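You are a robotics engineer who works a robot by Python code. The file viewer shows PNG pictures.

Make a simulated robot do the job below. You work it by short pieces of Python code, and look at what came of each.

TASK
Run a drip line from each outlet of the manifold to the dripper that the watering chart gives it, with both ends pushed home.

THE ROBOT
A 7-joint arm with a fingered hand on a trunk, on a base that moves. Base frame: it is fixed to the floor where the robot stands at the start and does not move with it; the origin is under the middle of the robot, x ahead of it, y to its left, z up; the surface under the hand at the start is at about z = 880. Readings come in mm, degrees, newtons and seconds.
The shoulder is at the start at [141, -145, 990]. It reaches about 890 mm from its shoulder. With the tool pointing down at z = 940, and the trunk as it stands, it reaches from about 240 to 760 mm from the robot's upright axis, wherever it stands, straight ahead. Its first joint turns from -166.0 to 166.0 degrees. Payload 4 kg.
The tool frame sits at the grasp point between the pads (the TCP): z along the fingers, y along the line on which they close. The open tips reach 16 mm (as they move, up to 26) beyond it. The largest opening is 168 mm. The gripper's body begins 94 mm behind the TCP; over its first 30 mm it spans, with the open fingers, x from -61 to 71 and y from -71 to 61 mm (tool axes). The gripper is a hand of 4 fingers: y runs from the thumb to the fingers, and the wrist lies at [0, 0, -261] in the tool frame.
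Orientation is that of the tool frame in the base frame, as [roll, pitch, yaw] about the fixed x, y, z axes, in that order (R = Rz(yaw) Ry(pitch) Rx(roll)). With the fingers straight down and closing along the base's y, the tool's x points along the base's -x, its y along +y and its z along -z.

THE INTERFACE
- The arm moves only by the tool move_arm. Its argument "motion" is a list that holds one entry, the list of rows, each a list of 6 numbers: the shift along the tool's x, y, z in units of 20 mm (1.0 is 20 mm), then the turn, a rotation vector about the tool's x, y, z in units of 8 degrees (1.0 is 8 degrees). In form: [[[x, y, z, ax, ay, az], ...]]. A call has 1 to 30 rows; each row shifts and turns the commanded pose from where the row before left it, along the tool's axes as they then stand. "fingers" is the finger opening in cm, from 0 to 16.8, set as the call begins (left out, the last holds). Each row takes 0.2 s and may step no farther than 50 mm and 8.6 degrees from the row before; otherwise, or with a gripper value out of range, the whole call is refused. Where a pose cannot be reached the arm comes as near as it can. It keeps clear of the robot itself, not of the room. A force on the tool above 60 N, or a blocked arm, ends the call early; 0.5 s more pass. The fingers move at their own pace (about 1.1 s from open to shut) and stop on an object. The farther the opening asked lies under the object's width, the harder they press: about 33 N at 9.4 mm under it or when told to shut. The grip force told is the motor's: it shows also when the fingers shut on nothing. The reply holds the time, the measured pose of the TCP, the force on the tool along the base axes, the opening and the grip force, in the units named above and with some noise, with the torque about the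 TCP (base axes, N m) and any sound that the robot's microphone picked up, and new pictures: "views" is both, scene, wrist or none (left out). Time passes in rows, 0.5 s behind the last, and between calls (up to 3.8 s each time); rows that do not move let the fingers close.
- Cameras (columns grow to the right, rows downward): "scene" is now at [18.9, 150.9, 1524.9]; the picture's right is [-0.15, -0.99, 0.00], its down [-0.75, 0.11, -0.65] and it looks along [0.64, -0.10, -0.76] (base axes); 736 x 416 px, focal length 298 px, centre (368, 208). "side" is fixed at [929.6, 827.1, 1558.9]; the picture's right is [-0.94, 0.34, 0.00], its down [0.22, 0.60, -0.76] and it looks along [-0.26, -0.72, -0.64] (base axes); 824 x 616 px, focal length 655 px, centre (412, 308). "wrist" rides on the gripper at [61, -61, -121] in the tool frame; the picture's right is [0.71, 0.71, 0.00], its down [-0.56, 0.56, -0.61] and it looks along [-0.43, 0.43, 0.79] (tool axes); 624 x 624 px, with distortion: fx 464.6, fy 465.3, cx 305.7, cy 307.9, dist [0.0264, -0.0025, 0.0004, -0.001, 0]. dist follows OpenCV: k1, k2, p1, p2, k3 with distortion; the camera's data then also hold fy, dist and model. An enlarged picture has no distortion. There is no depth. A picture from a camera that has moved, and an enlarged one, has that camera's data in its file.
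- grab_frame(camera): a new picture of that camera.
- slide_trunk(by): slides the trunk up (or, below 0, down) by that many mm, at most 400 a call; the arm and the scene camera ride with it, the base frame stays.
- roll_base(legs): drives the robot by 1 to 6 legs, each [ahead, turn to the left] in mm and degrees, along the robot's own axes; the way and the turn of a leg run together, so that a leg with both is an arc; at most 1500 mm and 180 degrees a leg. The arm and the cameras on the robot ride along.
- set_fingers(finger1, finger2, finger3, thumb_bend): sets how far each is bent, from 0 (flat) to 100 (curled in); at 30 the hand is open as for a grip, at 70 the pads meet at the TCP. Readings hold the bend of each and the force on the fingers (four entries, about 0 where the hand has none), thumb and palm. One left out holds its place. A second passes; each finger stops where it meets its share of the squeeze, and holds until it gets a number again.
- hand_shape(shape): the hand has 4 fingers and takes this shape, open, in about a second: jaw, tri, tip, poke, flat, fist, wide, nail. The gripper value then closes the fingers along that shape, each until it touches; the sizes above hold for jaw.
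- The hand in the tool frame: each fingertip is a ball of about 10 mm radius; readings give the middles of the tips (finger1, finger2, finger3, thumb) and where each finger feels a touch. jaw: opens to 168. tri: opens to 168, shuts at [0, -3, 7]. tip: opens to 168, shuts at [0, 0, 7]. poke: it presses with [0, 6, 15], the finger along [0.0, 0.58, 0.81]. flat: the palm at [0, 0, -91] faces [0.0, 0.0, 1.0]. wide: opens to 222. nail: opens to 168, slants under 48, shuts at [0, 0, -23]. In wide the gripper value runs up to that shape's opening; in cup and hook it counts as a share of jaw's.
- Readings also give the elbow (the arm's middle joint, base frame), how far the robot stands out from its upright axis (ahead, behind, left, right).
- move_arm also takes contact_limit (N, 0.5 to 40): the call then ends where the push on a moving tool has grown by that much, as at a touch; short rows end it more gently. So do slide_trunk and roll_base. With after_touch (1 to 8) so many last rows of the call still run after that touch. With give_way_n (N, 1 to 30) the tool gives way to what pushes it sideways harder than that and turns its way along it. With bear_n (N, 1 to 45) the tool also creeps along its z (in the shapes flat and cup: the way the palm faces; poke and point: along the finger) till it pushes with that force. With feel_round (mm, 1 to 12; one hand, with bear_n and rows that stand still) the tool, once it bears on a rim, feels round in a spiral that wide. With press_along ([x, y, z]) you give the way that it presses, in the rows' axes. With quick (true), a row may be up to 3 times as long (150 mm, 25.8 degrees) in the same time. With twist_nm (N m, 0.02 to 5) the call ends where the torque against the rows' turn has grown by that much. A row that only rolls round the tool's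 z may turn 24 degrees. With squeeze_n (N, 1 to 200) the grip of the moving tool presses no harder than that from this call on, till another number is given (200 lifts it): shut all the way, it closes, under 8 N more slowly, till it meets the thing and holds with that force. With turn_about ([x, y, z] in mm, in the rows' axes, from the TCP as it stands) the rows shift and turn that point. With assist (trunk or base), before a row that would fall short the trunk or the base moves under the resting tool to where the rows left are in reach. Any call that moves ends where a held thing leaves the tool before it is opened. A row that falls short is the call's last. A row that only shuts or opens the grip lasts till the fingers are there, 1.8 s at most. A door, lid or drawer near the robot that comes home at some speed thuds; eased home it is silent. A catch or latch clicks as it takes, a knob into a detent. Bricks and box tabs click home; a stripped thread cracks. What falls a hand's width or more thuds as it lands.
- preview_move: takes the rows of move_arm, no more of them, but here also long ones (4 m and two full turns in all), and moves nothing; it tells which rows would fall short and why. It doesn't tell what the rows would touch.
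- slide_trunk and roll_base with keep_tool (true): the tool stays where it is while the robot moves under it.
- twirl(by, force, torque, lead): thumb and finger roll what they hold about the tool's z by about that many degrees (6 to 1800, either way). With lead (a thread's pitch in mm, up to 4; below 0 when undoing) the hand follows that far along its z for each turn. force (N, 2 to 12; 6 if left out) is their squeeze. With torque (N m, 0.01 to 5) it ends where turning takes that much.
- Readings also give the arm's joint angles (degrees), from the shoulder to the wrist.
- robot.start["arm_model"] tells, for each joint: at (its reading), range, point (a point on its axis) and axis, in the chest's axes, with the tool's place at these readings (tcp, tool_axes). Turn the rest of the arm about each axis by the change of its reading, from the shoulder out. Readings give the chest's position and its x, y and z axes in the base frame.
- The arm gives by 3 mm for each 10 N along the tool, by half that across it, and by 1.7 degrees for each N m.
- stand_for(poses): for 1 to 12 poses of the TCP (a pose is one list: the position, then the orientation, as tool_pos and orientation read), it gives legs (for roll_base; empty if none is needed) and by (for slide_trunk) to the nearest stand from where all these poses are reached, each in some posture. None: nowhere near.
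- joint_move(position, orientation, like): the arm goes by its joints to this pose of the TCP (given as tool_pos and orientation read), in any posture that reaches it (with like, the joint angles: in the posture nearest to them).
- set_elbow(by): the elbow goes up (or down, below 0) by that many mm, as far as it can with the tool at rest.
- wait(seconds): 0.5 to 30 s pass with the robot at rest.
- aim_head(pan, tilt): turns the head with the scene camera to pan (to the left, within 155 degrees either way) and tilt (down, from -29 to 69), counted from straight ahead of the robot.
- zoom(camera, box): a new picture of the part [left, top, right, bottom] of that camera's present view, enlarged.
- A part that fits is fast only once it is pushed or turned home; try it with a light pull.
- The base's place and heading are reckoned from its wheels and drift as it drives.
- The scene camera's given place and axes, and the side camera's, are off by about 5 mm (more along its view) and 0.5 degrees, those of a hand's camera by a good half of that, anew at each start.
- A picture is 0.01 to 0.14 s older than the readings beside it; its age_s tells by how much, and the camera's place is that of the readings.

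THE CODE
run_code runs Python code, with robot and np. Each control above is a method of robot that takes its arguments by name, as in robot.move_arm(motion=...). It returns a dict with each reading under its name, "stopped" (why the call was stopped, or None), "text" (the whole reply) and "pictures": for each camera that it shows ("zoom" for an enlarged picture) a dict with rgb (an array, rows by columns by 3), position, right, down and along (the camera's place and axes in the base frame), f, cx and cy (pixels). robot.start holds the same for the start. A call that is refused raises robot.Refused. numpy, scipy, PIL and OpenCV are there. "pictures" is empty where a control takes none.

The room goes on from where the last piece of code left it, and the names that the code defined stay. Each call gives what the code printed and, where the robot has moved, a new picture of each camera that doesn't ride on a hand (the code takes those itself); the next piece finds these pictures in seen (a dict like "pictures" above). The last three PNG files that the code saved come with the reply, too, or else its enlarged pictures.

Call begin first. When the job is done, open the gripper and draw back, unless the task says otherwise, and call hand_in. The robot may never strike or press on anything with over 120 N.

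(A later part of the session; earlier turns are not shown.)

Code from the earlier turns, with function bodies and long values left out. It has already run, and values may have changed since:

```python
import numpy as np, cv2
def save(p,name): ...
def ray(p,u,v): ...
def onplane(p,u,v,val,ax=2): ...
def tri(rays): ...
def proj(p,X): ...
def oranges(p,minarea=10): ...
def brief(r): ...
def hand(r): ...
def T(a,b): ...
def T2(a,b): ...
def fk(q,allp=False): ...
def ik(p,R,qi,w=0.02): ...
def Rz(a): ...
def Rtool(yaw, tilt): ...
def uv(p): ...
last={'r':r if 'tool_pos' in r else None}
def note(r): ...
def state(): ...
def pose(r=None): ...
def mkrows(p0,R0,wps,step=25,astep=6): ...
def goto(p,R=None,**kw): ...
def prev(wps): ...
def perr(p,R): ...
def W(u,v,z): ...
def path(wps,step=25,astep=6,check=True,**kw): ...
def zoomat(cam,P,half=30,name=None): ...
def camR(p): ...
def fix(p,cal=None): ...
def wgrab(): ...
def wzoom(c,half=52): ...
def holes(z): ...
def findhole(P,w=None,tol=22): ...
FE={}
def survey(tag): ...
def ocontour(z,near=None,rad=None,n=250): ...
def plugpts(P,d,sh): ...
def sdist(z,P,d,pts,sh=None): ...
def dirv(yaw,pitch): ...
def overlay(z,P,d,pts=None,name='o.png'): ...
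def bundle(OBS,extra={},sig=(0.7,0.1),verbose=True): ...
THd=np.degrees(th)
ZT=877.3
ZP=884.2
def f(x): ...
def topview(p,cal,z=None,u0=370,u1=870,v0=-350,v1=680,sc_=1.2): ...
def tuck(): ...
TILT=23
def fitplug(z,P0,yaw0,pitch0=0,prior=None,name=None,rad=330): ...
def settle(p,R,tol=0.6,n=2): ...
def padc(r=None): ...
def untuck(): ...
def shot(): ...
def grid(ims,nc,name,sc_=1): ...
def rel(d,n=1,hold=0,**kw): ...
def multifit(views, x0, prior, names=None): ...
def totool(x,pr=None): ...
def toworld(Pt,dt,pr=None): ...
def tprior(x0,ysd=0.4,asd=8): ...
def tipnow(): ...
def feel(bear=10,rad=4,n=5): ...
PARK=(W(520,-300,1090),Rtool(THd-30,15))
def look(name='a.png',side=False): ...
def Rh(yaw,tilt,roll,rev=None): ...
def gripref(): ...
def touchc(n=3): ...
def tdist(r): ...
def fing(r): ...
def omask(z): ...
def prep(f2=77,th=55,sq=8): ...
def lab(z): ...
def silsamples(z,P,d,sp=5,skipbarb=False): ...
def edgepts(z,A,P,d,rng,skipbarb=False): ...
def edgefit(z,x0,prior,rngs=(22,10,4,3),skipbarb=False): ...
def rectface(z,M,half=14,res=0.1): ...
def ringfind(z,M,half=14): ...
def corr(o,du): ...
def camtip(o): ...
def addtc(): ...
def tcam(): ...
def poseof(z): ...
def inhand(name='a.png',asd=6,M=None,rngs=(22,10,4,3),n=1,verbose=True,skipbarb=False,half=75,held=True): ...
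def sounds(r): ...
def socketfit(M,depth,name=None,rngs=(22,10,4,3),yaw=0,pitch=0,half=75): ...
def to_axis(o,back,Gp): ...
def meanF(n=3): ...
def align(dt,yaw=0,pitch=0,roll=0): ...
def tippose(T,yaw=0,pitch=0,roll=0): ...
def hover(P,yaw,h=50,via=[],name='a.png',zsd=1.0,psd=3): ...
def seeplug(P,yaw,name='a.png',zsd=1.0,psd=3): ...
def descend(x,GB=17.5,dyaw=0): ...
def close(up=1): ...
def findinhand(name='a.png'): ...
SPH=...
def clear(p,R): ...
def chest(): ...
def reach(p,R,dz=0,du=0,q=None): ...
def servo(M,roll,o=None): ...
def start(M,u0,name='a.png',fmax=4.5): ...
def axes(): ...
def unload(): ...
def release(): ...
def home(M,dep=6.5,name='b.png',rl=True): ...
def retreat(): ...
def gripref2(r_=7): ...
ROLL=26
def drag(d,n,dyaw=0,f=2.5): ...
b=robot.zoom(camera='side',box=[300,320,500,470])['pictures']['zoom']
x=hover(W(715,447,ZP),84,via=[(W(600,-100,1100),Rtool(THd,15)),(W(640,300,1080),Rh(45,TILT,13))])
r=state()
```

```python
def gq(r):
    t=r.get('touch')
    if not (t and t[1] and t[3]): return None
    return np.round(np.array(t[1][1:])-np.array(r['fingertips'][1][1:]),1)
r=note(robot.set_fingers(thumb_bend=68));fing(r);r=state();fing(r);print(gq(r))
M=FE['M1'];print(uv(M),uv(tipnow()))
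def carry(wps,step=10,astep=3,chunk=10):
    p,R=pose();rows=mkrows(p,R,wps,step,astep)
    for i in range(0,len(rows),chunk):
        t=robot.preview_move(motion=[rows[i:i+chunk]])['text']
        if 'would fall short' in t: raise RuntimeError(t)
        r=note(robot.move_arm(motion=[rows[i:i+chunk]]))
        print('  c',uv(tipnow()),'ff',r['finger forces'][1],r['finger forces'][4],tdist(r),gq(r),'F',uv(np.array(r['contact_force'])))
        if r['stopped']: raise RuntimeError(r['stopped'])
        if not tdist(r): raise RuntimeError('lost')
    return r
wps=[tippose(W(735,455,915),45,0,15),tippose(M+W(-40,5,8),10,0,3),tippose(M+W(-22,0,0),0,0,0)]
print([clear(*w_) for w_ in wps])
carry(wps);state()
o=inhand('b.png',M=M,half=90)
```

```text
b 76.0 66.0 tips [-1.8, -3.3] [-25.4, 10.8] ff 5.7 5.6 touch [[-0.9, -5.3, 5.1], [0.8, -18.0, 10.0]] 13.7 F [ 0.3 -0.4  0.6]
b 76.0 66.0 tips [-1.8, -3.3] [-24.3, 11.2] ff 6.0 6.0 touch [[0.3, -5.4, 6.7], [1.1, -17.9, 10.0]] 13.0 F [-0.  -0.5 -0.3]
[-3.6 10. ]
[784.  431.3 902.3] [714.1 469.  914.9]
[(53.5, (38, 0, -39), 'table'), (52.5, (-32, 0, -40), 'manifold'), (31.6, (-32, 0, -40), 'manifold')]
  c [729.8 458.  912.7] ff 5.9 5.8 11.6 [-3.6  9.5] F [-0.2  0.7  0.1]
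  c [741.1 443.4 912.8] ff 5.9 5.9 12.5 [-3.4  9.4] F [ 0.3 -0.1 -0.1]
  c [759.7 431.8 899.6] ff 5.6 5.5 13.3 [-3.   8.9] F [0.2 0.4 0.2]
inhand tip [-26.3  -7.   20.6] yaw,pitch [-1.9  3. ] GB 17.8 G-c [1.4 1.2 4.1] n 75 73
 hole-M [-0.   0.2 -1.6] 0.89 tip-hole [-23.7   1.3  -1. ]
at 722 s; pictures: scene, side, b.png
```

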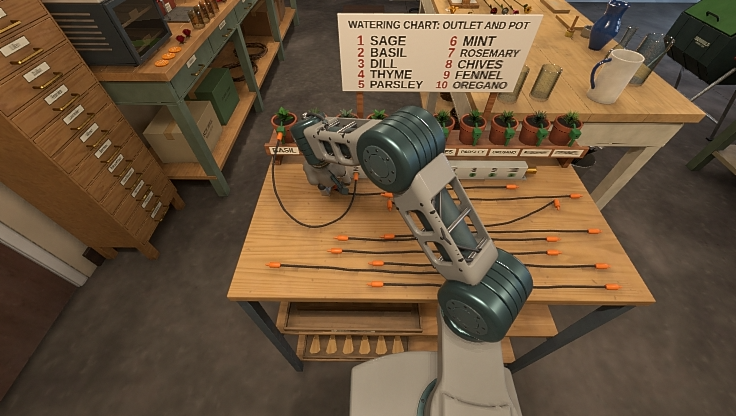

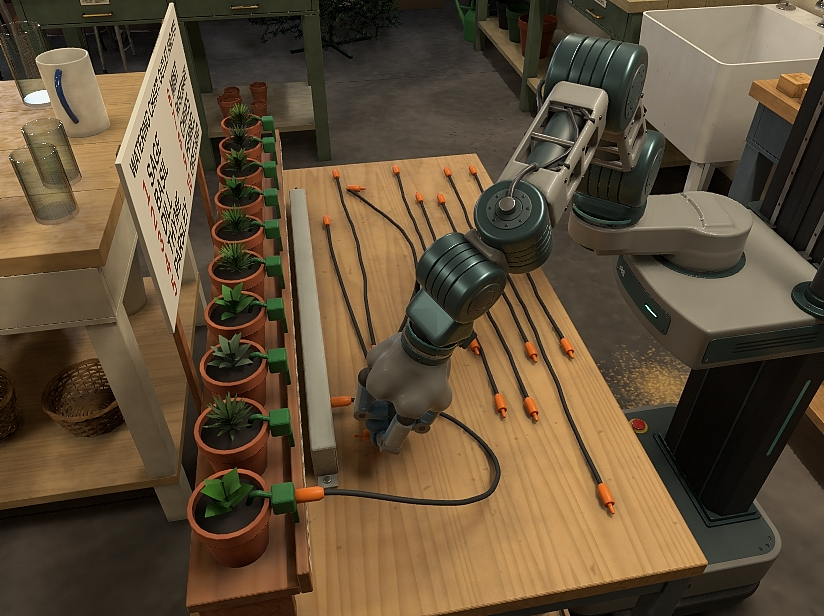

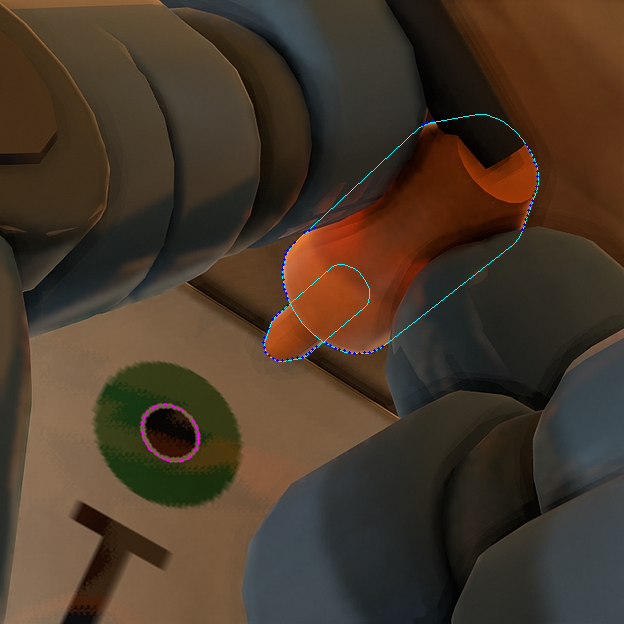

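```python
o,u0=servo(M,0,o);o,dep=start(M,u0);print(dep)
```

```text
inhand tip [-26.3  -7.   20.6] yaw,pitch [-0.1  0.1] GB 17.0 G-c [1.3 1.  3.9] n 76 75
 hole-M [-0.  -0.8 -0.9] 0.89 tip-hole [-15.8  -0.3  -0.3]
  tip-hole [-7.9  0.1  0.7] 0.88 83 [-0.2  0.4]
  tip-hole [-3.2  0.2 -0.2] 0.73 81 [-0.3  0.5]
b 76.0 66.0 tips [-1.8, -3.3] [-24.2, 9.9] ff 5.2 5.2 touch [[2.3, -3.4, 6.6], [0.9, -17.2, 11.6]] 14.7 F [-1.6  0.1 -0.3]
  depth [ 3.4 -0.1 -0.7] [-1.5  1.6]
  depth [ 4.  -0.8 -0.4] slip [-0.2 -0.  -0. ] [-1.6  1.8] F [-2.7 -0.6 -0.2] f1 0.0 14.1 []
  depth [2.3 0.  0.6] slip [-1.7  0.   0.1] [-1.7  2.9] F [-2.9 -0.  -0.4] f1 0.1 13.9 []
2.260148022928338
at 733 s; pictures: scene, side, a.png
```

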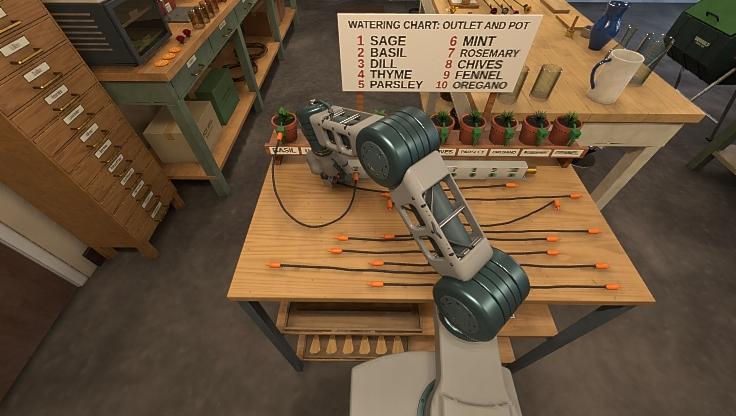

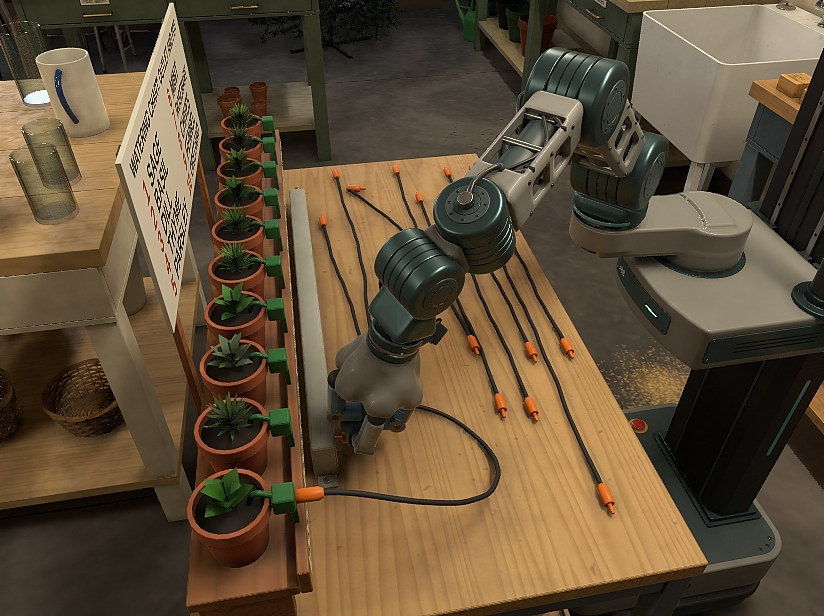

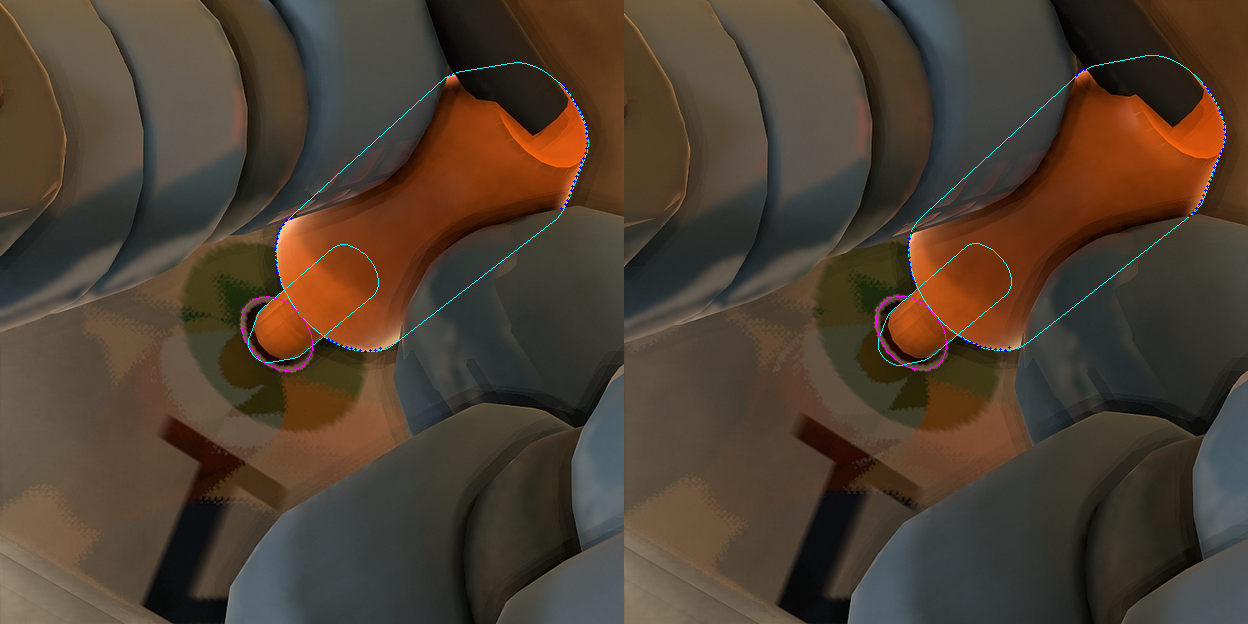

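```python
r=state();fing(r);print(meanF(),r['finger forces'])
o=socketfit(M,3.5,'a.png',rngs=(10,4,3))
w=wgrab();save(w['rgb'],'b.png')
```

```text
b 76.0 66.0 tips [-1.8, -3.3] [-24.2, 9.9] ff 4.4 4.9 touch [[4.6, -4.0, 8.0], [0.6, -15.9, 11.9]] 13.1 F [-2.2 -0.6 -0.4]
[-2.5 -0.7 -0.2] [0.0, 4.4, 0.0, 0.0, 4.9, 0.1]
socket: face-M [-9.9  0.4  0.1] yaw,pitch [-1.5  2.4] n 55 54
at 735 s; pictures: scene, side, a.png, b.png
```

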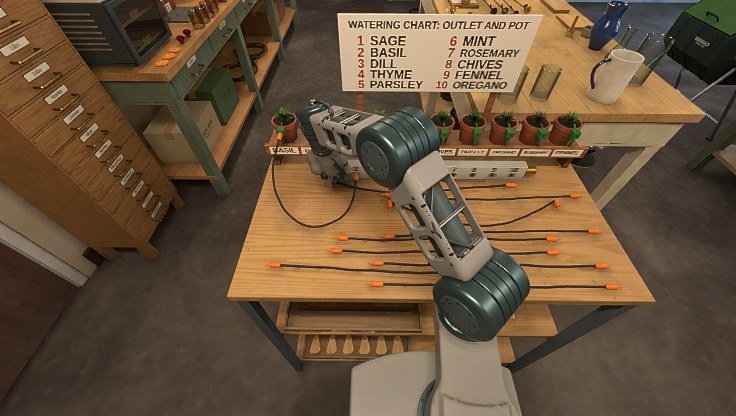

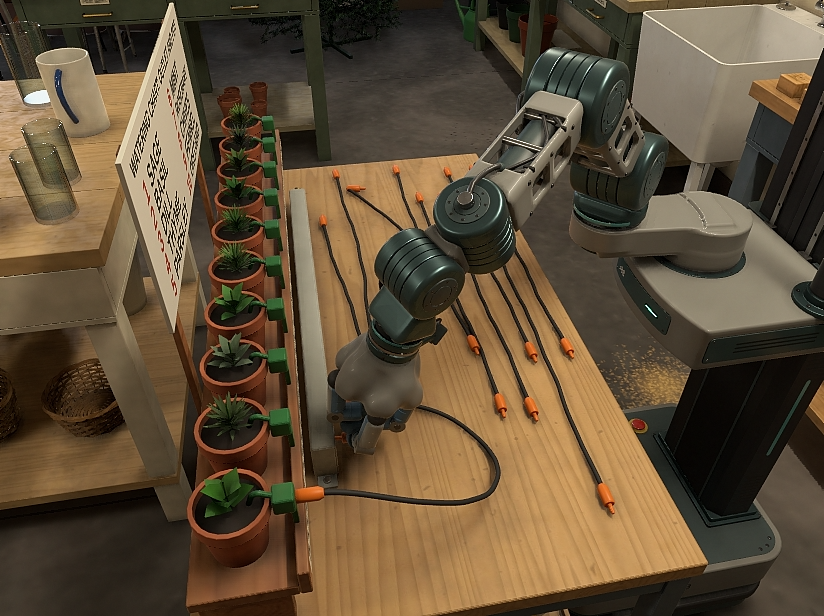

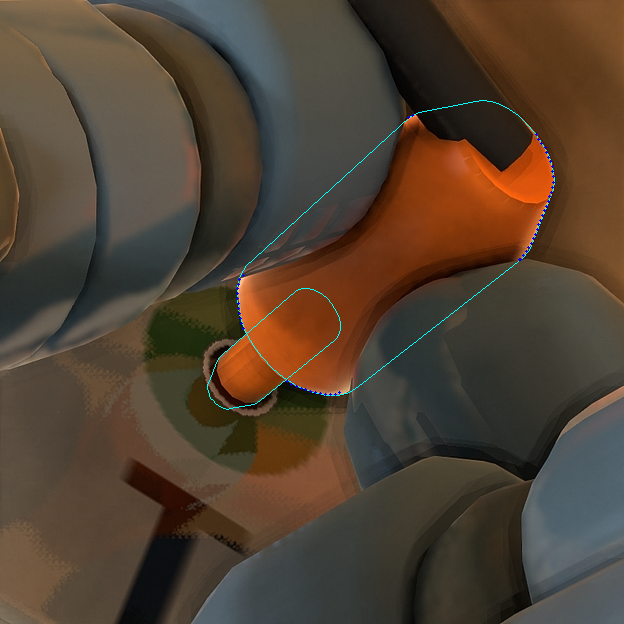

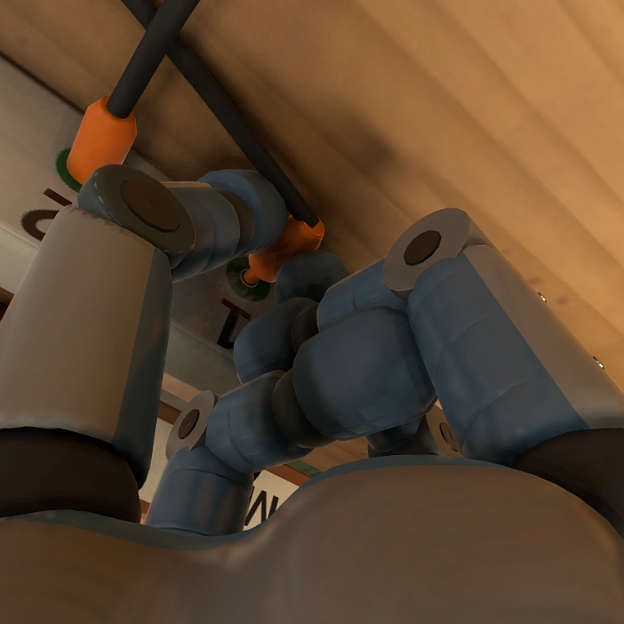

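```python
r=rel(W(-0.8,-0.7,0),2,hold=3);print(uv(np.array(r['mean force'])),gq(r))
ims=[]
for i in range(5):
    r=rel(W(1.0,0,0),2,hold=3);F=uv(np.array(r['mean force']));print(F,gq(r),tdist(r),r['finger forces'][1])
    o=socketfit(M,3.5,None,rngs=(12,4,3));ims.append(o['im'])
    if F[0]<-2.4: break
grid([ims[0],ims[-1]],2,'a.png')
```

```text
[-2.4 -1.2 -0.6] [-1.9 11.9]
[-2.9 -0.6 -0.1] [-2.  11.2] 12.8 4.4
socket: face-M [-9.7  0.3  0.1] yaw,pitch [-1.5  2.1] n 56 54
at 737 s; pictures: scene, side, a.png
```

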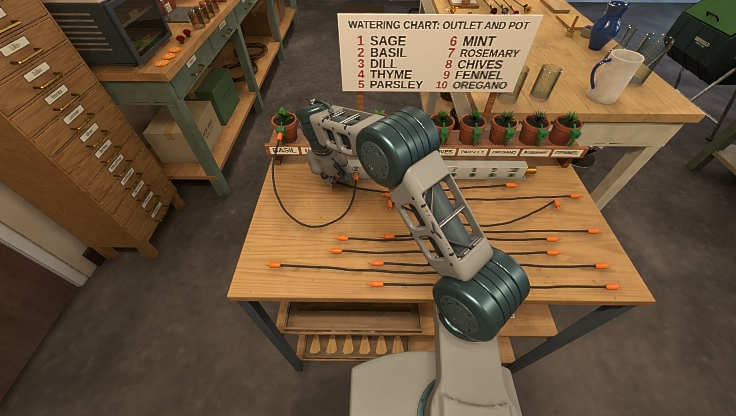

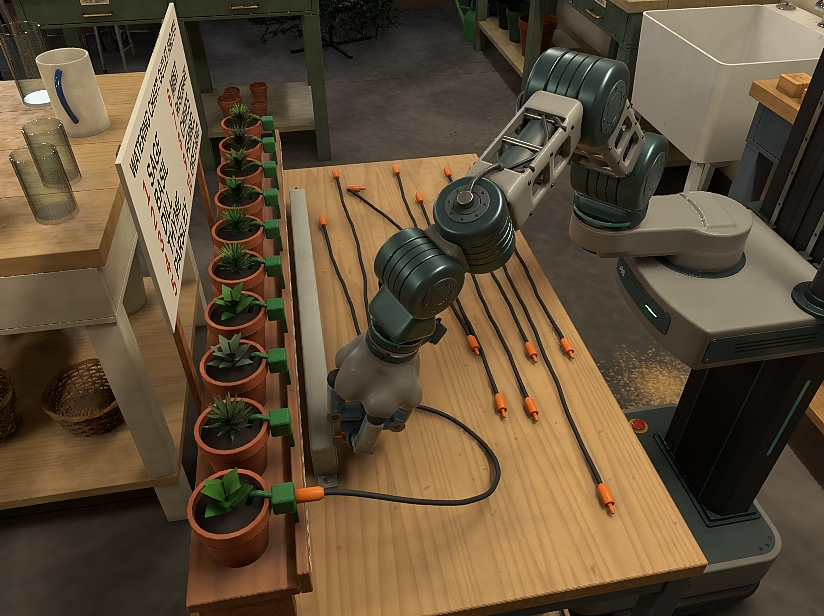

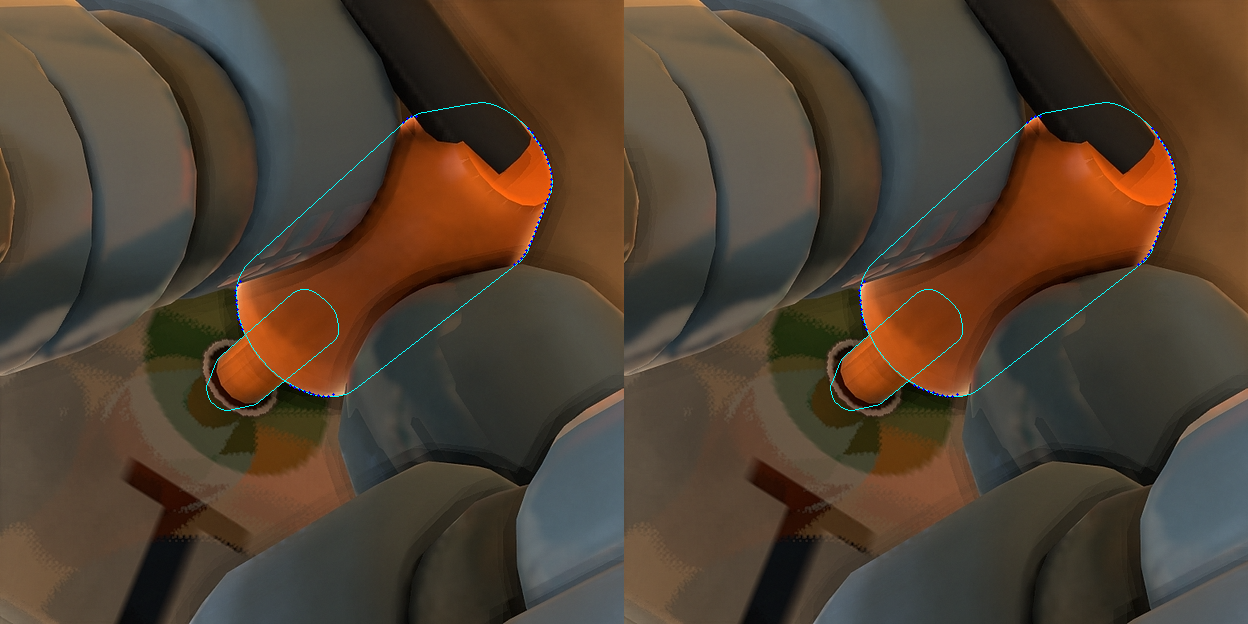

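```python
for i in range(5):
    r=rel(W(-1.0,0,0),1,hold=4);F=uv(np.array(r['mean force']));print(uv(pose()[0]),F,gq(r),tdist(r),r['finger forces'])
    o=socketfit(M,2,None,rngs=(12,4,3))
save(o['im'],'a.png')
```

```text
[759.8 442.  912.8] [-1.6 -0.5 -0.4] [-2.9 10.9] 12.2 [0.1, 4.3, 0.0, 0.1, 4.8, 0.0]
socket: face-M [-9.7  0.2  0.1] yaw,pitch [-1.3  2.5] n 58 55
[759.1 442.  912.5] [ 0.7 -0.6 -0.2] [-2.  11.3] 13.4 [0.1, 4.3, 0.2, 0.0, 4.7, 0.0]
socket: face-M [-9.6  0.3 -1.2] yaw,pitch [-0.6  2.1] n 59 57
[757.4 442.9 913.6] [ 0.  -0.5 -0.1] [-2.3 11.1] 12.8 [0.0, 4.4, 0.0, 0.0, 4.6, 0.0]
socket: face-M [-11.    0.3  -0.4] yaw,pitch [-1.3  2.9] n 55 55
STOP stopped in row 4: the held thing left the tool; the commanded pose is now the measured one
[755.3 442.2 915.2] [-0.2 -0.2 -0.1] None None [0.0, 0.1, 0.0, 0.0, 0.1, 0.1]
Traceback (most recent call last):
  File "code91", line 4, in <module>
    o=socketfit(M,2,None,rngs=(12,4,3))
  File "code59", line 10, in socketfit
    x,sdv,pts,nq=edgefit(zw,x0,prior,rngs,True)
                 ~~~~~~~^^^^^^^^^^^^^^^^^^^^^^^
  File "code55", line 32, in edgefit
    if len(pts)<15: raise RuntimeError('few edges')
                    ^^^^^^^^^^^^^^^^^^^^^^^^^^^^^^^
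RuntimeError: few edges
at 742 s; pictures: scene, side, 1338_zoom.png, 1341_zoom.png, 1344_zoom.png
```

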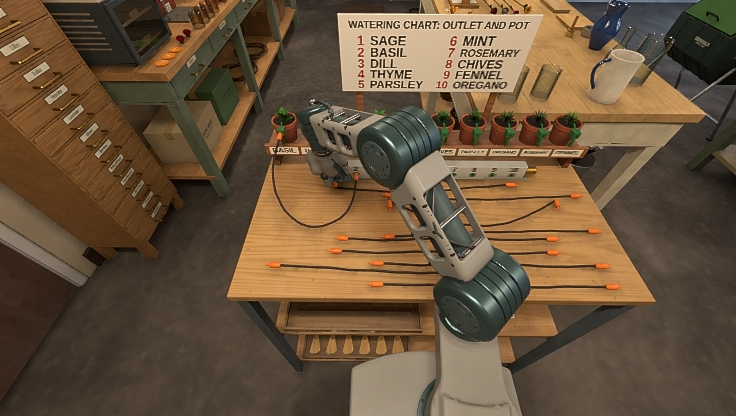

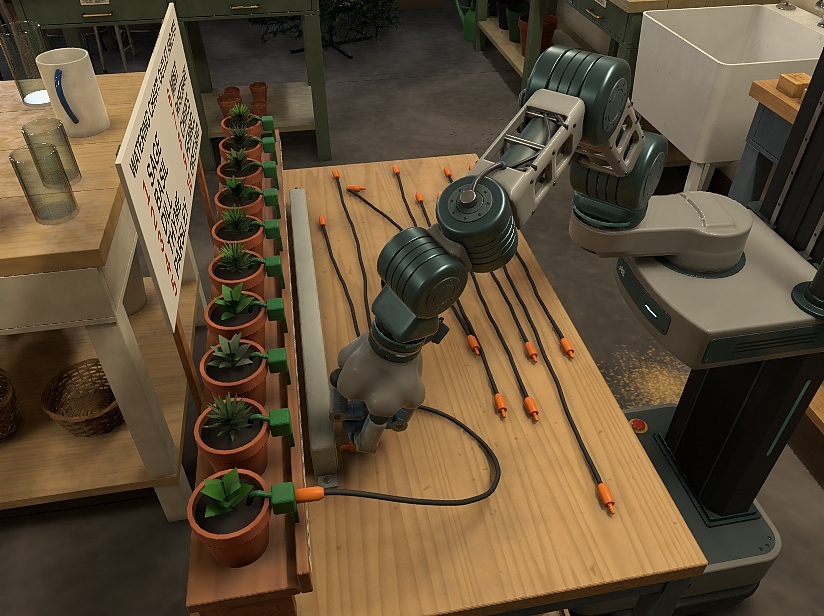

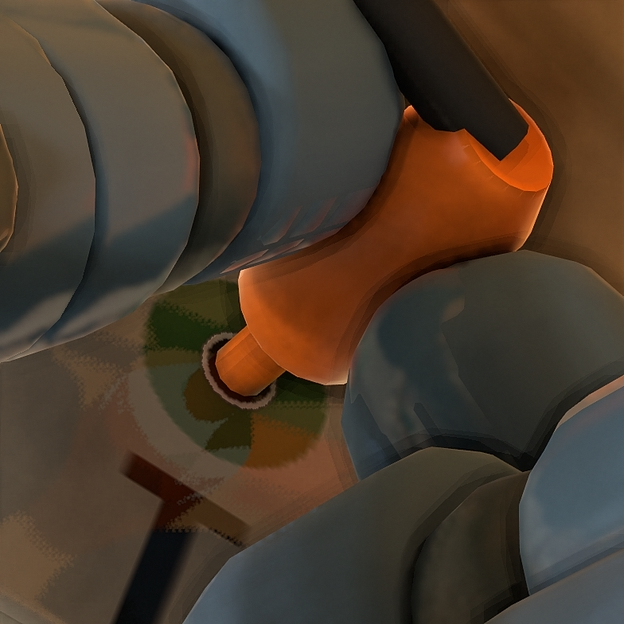

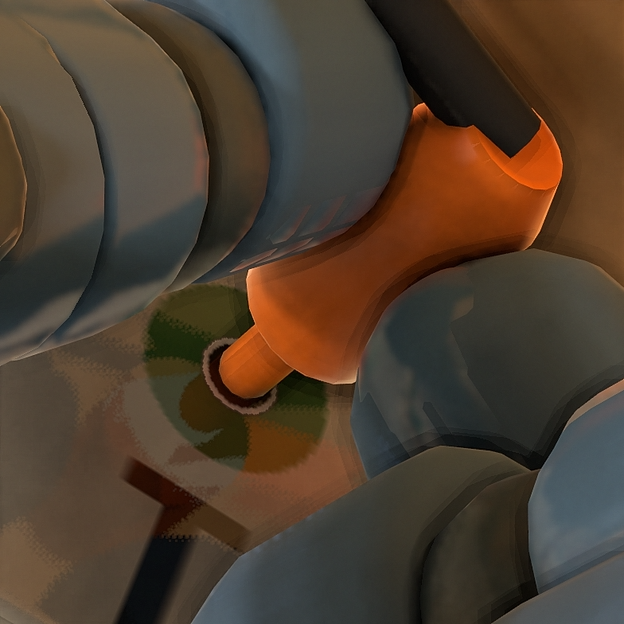

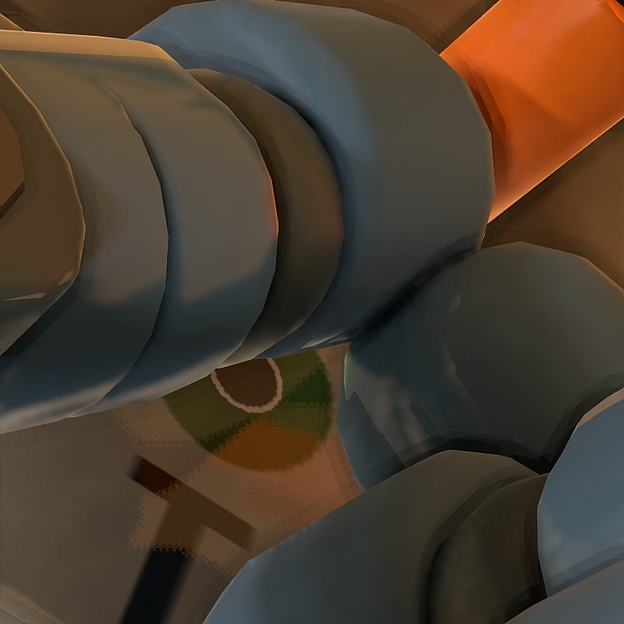

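```python
rel(W(-10,0,15),3);note(robot.set_fingers(thumb_bend=56));rel(W(-20,0,15),3);r=state();print(uv(pose()[0]))
w=wgrab();save(w['rgb'],'a.png')
b=robot.zoom(camera='side',box=[290,350,470,485])['pictures']['zoom'];save(b['rgb'],'b.png')
```

```text
[726.  441.7 944.1]
at 745 s; pictures: scene, side, a.png, b.png
```

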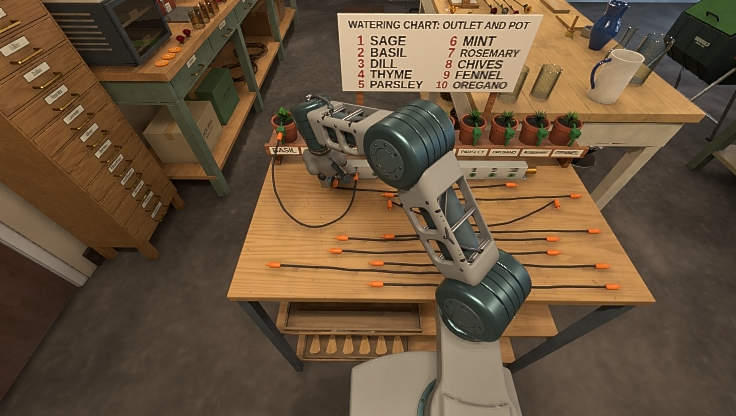

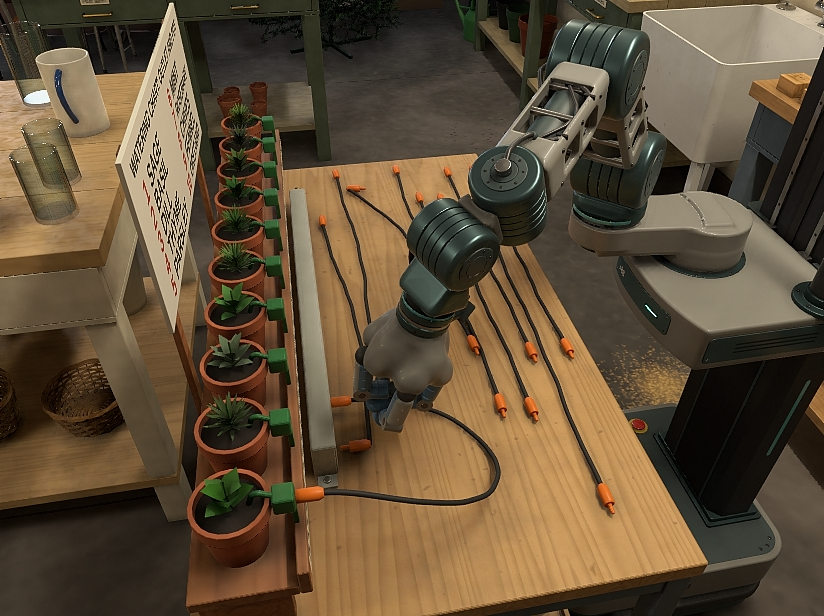

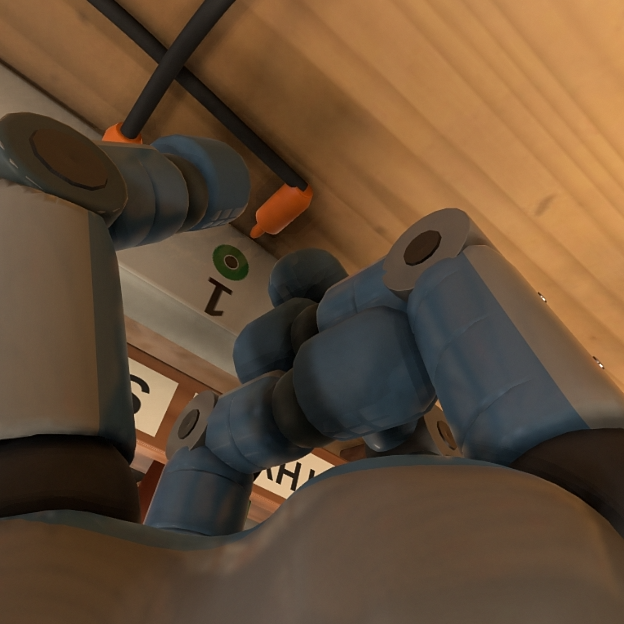

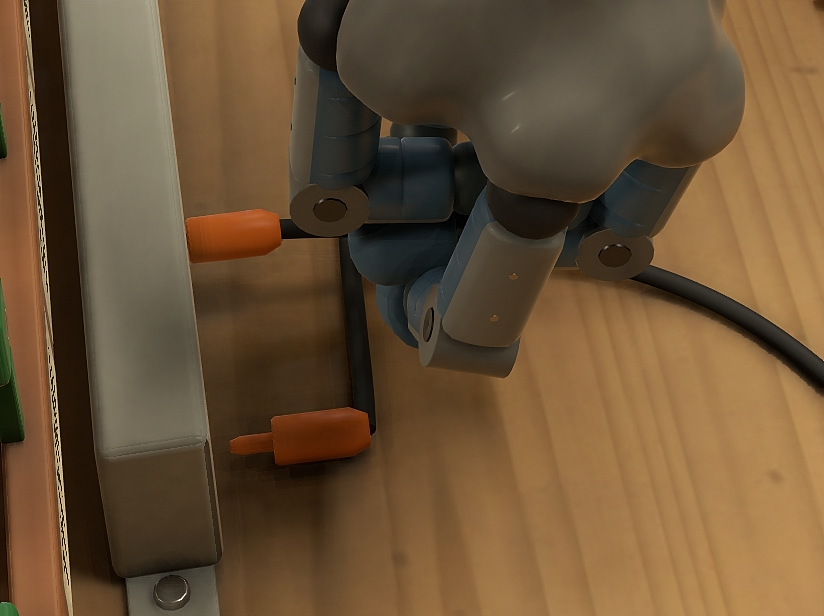

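```python
prep(78,45,8)
Q0=W(535,545,0)
def touchdown(R,which=1,tip=None):
    tp=np.array(last['r']['fingertips'][which]);tp[0]=0
    goto(Q0+[0,0,ZT+19]-R@tp,R,check=False);state()
    r=rel([0,0,-14],20,contact_limit=2.0);T=[];Z=[];Fs=[]
    for i in range(3):
        r=state();t=r.get('touch');p,R_=pose()
        if t and t[which]: T.append(t[which])
        Z.append((p+R_@np.array(r['fingertips'][which]))[2]);Fs.append(r['contact_force'][2])
    tp=np.array(r['fingertips'][which])
    print('bend',r['bend'][which],'tip',tp,'h',round(np.mean(Z)-ZT,1),'F',round(np.mean(Fs),1),'touch-tip',np.round(np.mean(T,0)-tp,1) if T else None,'down',np.round(R.T@[0,0,-10],1),r['finger forces'])
    rel([0,0,10],1)
path([(W(680,480,1050),Rh(0,TILT,10)),(W(530,545,1000),Rh(0,TILT,10)),(W(530,545,920),Rh(0,TILT,10))])
print(ZT)
for rl in (14,20,26,32,38):
    print('roll',rl,end=' ');touchdown(Rh(0,TILT,rl))
```

```text
877.3
roll 14 STOP stopped in row 11: the force on the tool changed by as much as was asked; the commanded po
bend 78.0 tip [-0.3 -5.4 -5.9] h 14.5 F 0.1 touch-tip [ 2.   3.6 -0.9] down [3.9 2.2 8.9] [0.1, 1.0, 0.0, 0.0, 0.0, 0.0]
roll 20 STOP stopped in row 13: the force on the tool changed by as much as was asked; the commanded po
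bend 78.0 tip [ 0.1 -5.6 -4.3] h 13.3 F 0.2 touch-tip [ 2.7  3.9 -0.9] down [3.9 3.1 8.6] [0.0, 1.0, 0.0, 0.0, 0.0, 0.0]
roll 26 STOP stopped in row 13: the force on the tool changed by as much as was asked; the commanded po
bend 78.0 tip [ 0.9 -4.5 -5.1] h 12.3 F 1.6 touch-tip [3.3 6.5 3.1] down [3.9 4.  8.3] [0.0, 1.6, 0.1, 0.0, 0.0, 0.0]
roll 32 STOP stopped in row 14: the force on the tool changed by as much as was asked; the commanded po
bend 78.0 tip [ 0.9 -4.5 -5.1] h 11.5 F 0.5 touch-tip [3.  6.5 1.3] down [3.9 4.9 7.8] [0.1, 1.1, 0.0, 0.0, 0.0, 0.0]
roll 38 STOP stopped in row 8: the force on the tool changed by as much as was asked; the commanded pos
bend 77.0 tip [ 0.9 -4.5 -5.1] h 15.3 F 1.2 touch-tip [  3.4  53.9 -26.9] down [3.9 5.7 7.3] [0.0, 1.1, 0.0, 0.1, 0.1, 0.0]
at 784 s; pictures: scene, side
```

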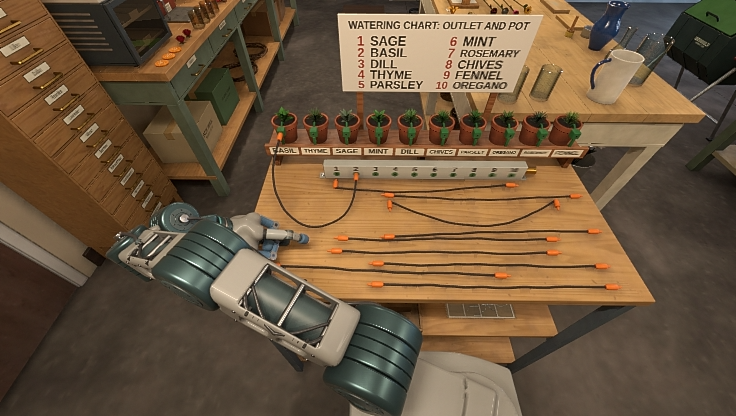

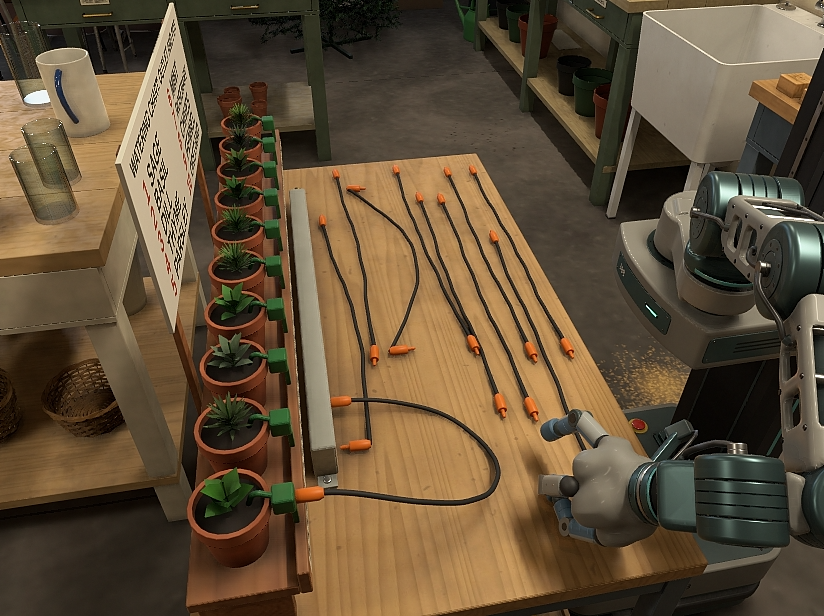

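```python
rel([0,0,60],4);prep(78,56,8);ROLL=29
x=hover(W(760,428,ZP),0,via=[(W(560,520,1020),Rh(0,TILT,15)),(W(690,450,1010),Rh(0,TILT,20))])
Rg=Rh(x[3],TILT,ROLL);G=x[:3]-14.5*dirv(x[3],x[4]);print(clear(G-Rg@gripref()+[0,0,3],Rg))
```

```text
plug [767.7 433.  884.9] [-1.5  1. ] q 0.93 150 151 j [-43.3, -1.8, 65.0, 40.9, 77.7, 53.4, -111.4]
(-0.0, (-32, 0, -40), 'manifold')
at 791 s; pictures: scene, side, a.png
```

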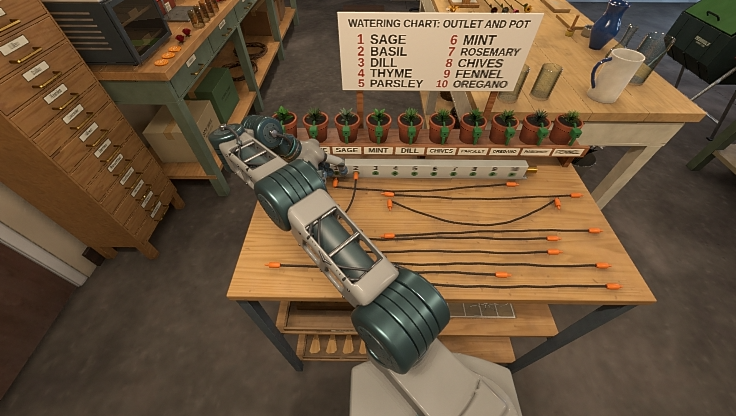

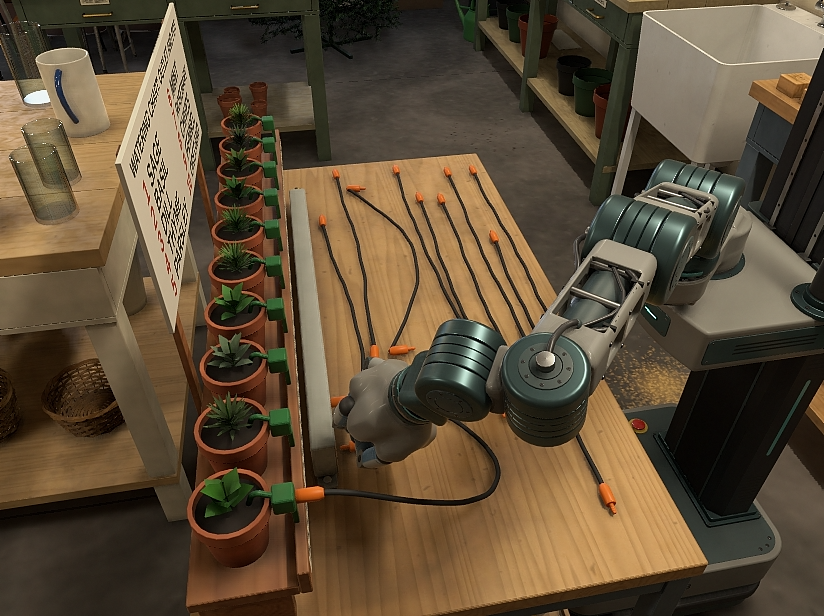

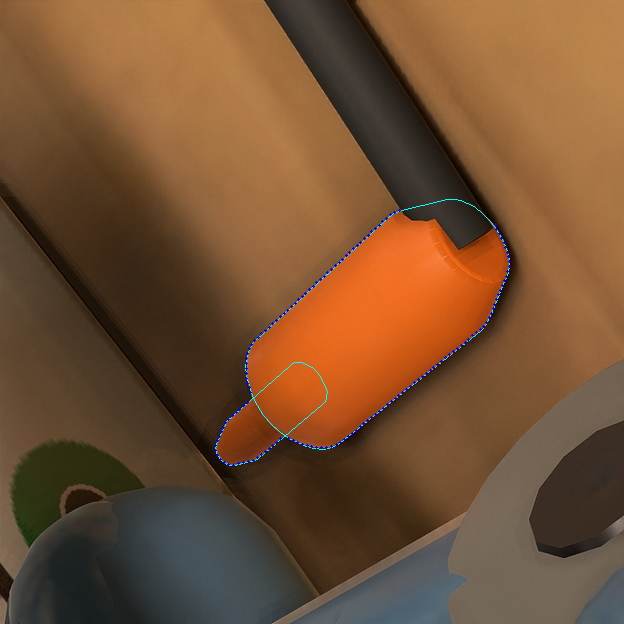

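```python
for tl in (26,28,30):
    Rg=Rh(x[3]+6,tl,ROLL);G=x[:3]-14*dirv(x[3],x[4]);p_=G-Rg@gripref()+[0,0,3];print(tl,clear(p_,Rg),[round(uv(p_+Rg@np.array(c))[2]-r_-ZT,1) for c,r_ in SPH])
TILT=28
e=descend(x,GB=14,dyaw=6);print(last['r']['finger forces'])
r=note(robot.set_fingers(thumb_bend=66));fing(r)
for i in range(4):
    r=state();fing(r)
    if r['finger forces'][4]>2.8 and r['finger forces'][1]>2.2: break
for i in range(2): r=rel([0,0,2],2);fing(r)
r=state();fing(r);print(gq(r),r['finger forces'])
TILT=23
o=findinhand()
```

```text
26 (2.5, (0, 46, -38), 'table') [np.float64(34.0), np.float64(106.1), np.float64(138.9), np.float64(89.2), np.float64(2.5), np.float64(53.3), np.float64(39.1), np.float64(7.7), np.float64(18.7)]
28 (2.4, (0, 46, -38), 'table') [np.float64(32.4), np.float64(103.6), np.float64(135.3), np.float64(84.7), np.float64(2.4), np.float64(52.3), np.float64(39.7), np.float64(6.0), np.float64(18.9)]
30 (2.3, (0, 46, -38), 'table') [np.float64(30.7), np.float64(101.0), np.float64(131.5), np.float64(80.0), np.float64(2.3), np.float64(51.3), np.float64(40.1), np.float64(4.4), np.float64(19.0)]
STOP stopped in row 14: the force on the tool changed by as much as was asked; the commanded po
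err [-0.4 -1.3  5.2] [0.0, 1.2, 0.0, 0.1, 0.0, 0.0]
b 78.0 56.0 tips [-5.0, -6.0] [-39.7, 6.8] ff 1.2 0.0 touch [[2.6, 2.2, -7.3], None] None F [-0.7  0.2  0.4]
[0.0, 1.2, 0.0, 0.1, 0.0, 0.0]
b 78.0 63.0 tips [-4.1, -4.5] [-30.2, 9.3] ff 1.2 2.2 touch [[1.6, -4.7, -5.2], [1.7, -23.9, 10.9]] 25.1 F [-0.2 -0.2  1.2]
b 77.0 64.0 tips [-4.1, -4.5] [-27.6, 9.8] ff 3.0 6.6 touch [[0.7, -7.9, -1.4], [3.4, -24.7, 14.7]] 23.4 F [-0.1 -1.6  3.7]
b 77.0 64.0 tips [-2.7, -5.1] [-26.6, 8.6] ff 5.9 7.3 touch [[1.2, -7.2, 1.1], [0.9, -19.7, 10.2]] 15.5 F [-0.1 -1.3  1.7]
b 77.0 65.0 tips [-2.4, -4.0] [-24.9, 8.8] ff 6.7 6.4 touch [[0.6, -7.3, 1.4], [-0.2, -18.8, 8.1]] 13.3 F [-0.7 -0.1  0.4]
b 77.0 65.0 tips [-2.4, -4.0] [-24.9, 8.8] ff 6.7 6.5 touch [[0.3, -6.4, 2.6], [-0.5, -17.8, 7.4]] 12.4 F [ 0.7 -0.4 -0.9]
[-4.   6.6] [0.1, 6.7, 0.1, 0.0, 6.5, 0.1]
inhand tip [-20.   -8.8  19.7] yaw,pitch [-1.9  1.5] GB 13.6 G-c [1.8 0.5 3.5] n 92 90
at 800 s; pictures: scene, side, a.png
```

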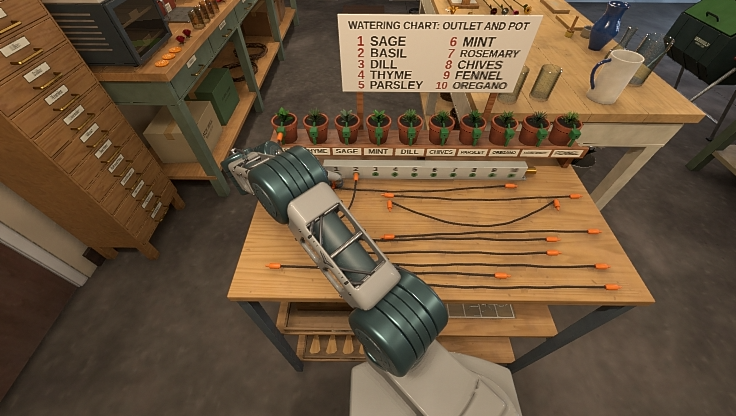

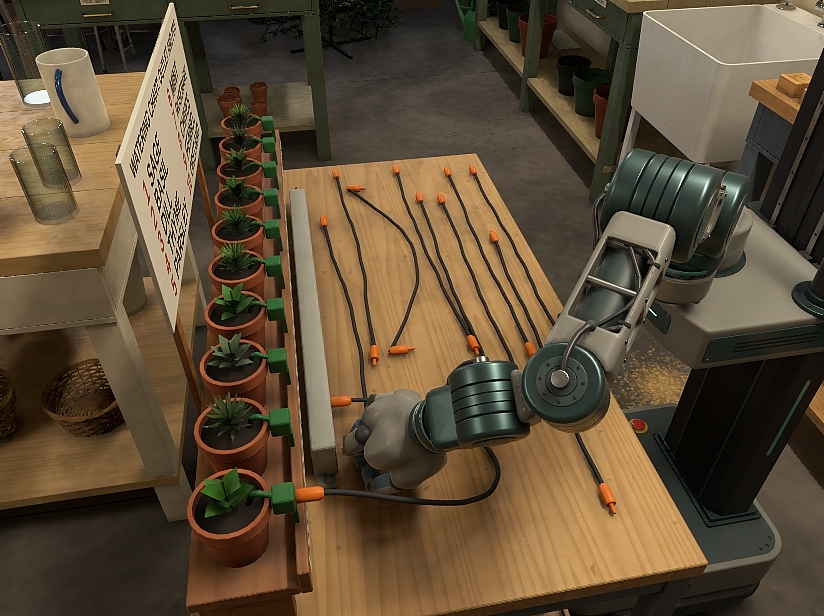

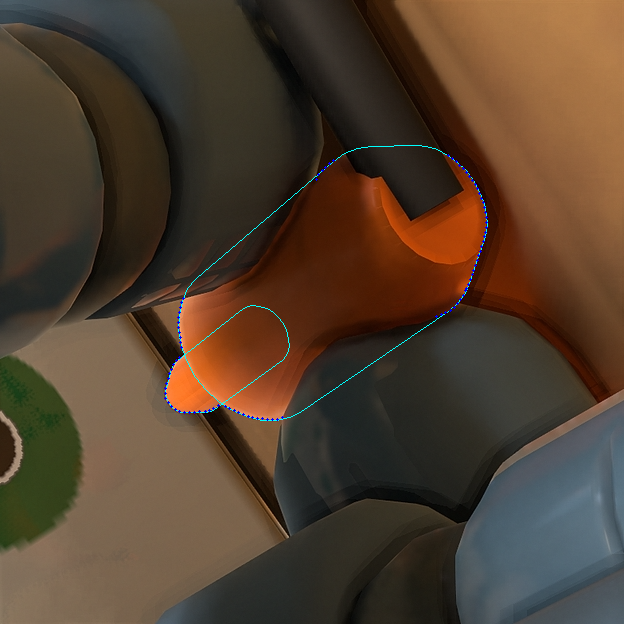

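```python
carry([tippose(M+W(-18,0,-6),0,0,22),tippose(M+W(-18,0,0),0,0,0)],step=8,astep=4);state()
o=inhand('b.png',M=M,half=90)
o,u0=servo(M,0,o);o,dep=start(M,u0);print(dep,gq(last['r']))
```

```text
c [767.1 432.7 902.8] ff 6.4 6.2 13.1 [-3.9  6. ] F [ 0.1 -0.3 -0.3]
inhand tip [-20.3  -8.6  19.9] yaw,pitch [-0.3  1. ] GB 13.8 G-c [1.9 0.9 3.8] n 80 77
 hole-M [0.  0.1 0.4] 0.88 tip-hole [-15.7   1.4   0.1]
  tip-hole [-9.8 -0.4  0.1] 0.89 92 [-0.6  1.3]
  tip-hole [-5.  -0.3 -0.8] 0.8 91 [-0.7  1.4]
b 76.0 65.0 tips [-2.4, -4.0] [-24.9, 8.8] ff 5.9 5.5 touch [[2.0, -4.1, 4.1], [1.0, -17.3, 8.8]] 14.0 F [-0.9 -0.9  0.5]
  depth [ 2.2  0.2 -0.7] [-0.4  2.8]
  depth [3.  0.5 0. ] slip [-0.2 -0.1 -0. ] [-0.9  3.3] F [-2.5 -0.3 -0.1] f1 0.0 15.9 []
  depth [ 3.3  0.5 -0. ] slip [-0.3 -0.1 -0. ] [-1.2  4.1] F [-2.8 -0.1 -0.2] f1 0.1 13.7 []
  depth [ 4.1 -0.4 -1.2] slip [-1.2  0.3 -0.2] [-1.5  7.4] F [-2.8 -0.6 -0.5] f1 0.0 11.8 []
  depth [ 4.1 -0.2 -0.7] slip [-3.1  0.4 -0.4] [-2.2  9.7] F [-3.5 -1.2  0.2] f1 0.1 15.0 []
4.065615916034432 [-1.6 10.2]
at 817 s; pictures: scene, side, b.png, a.png
```

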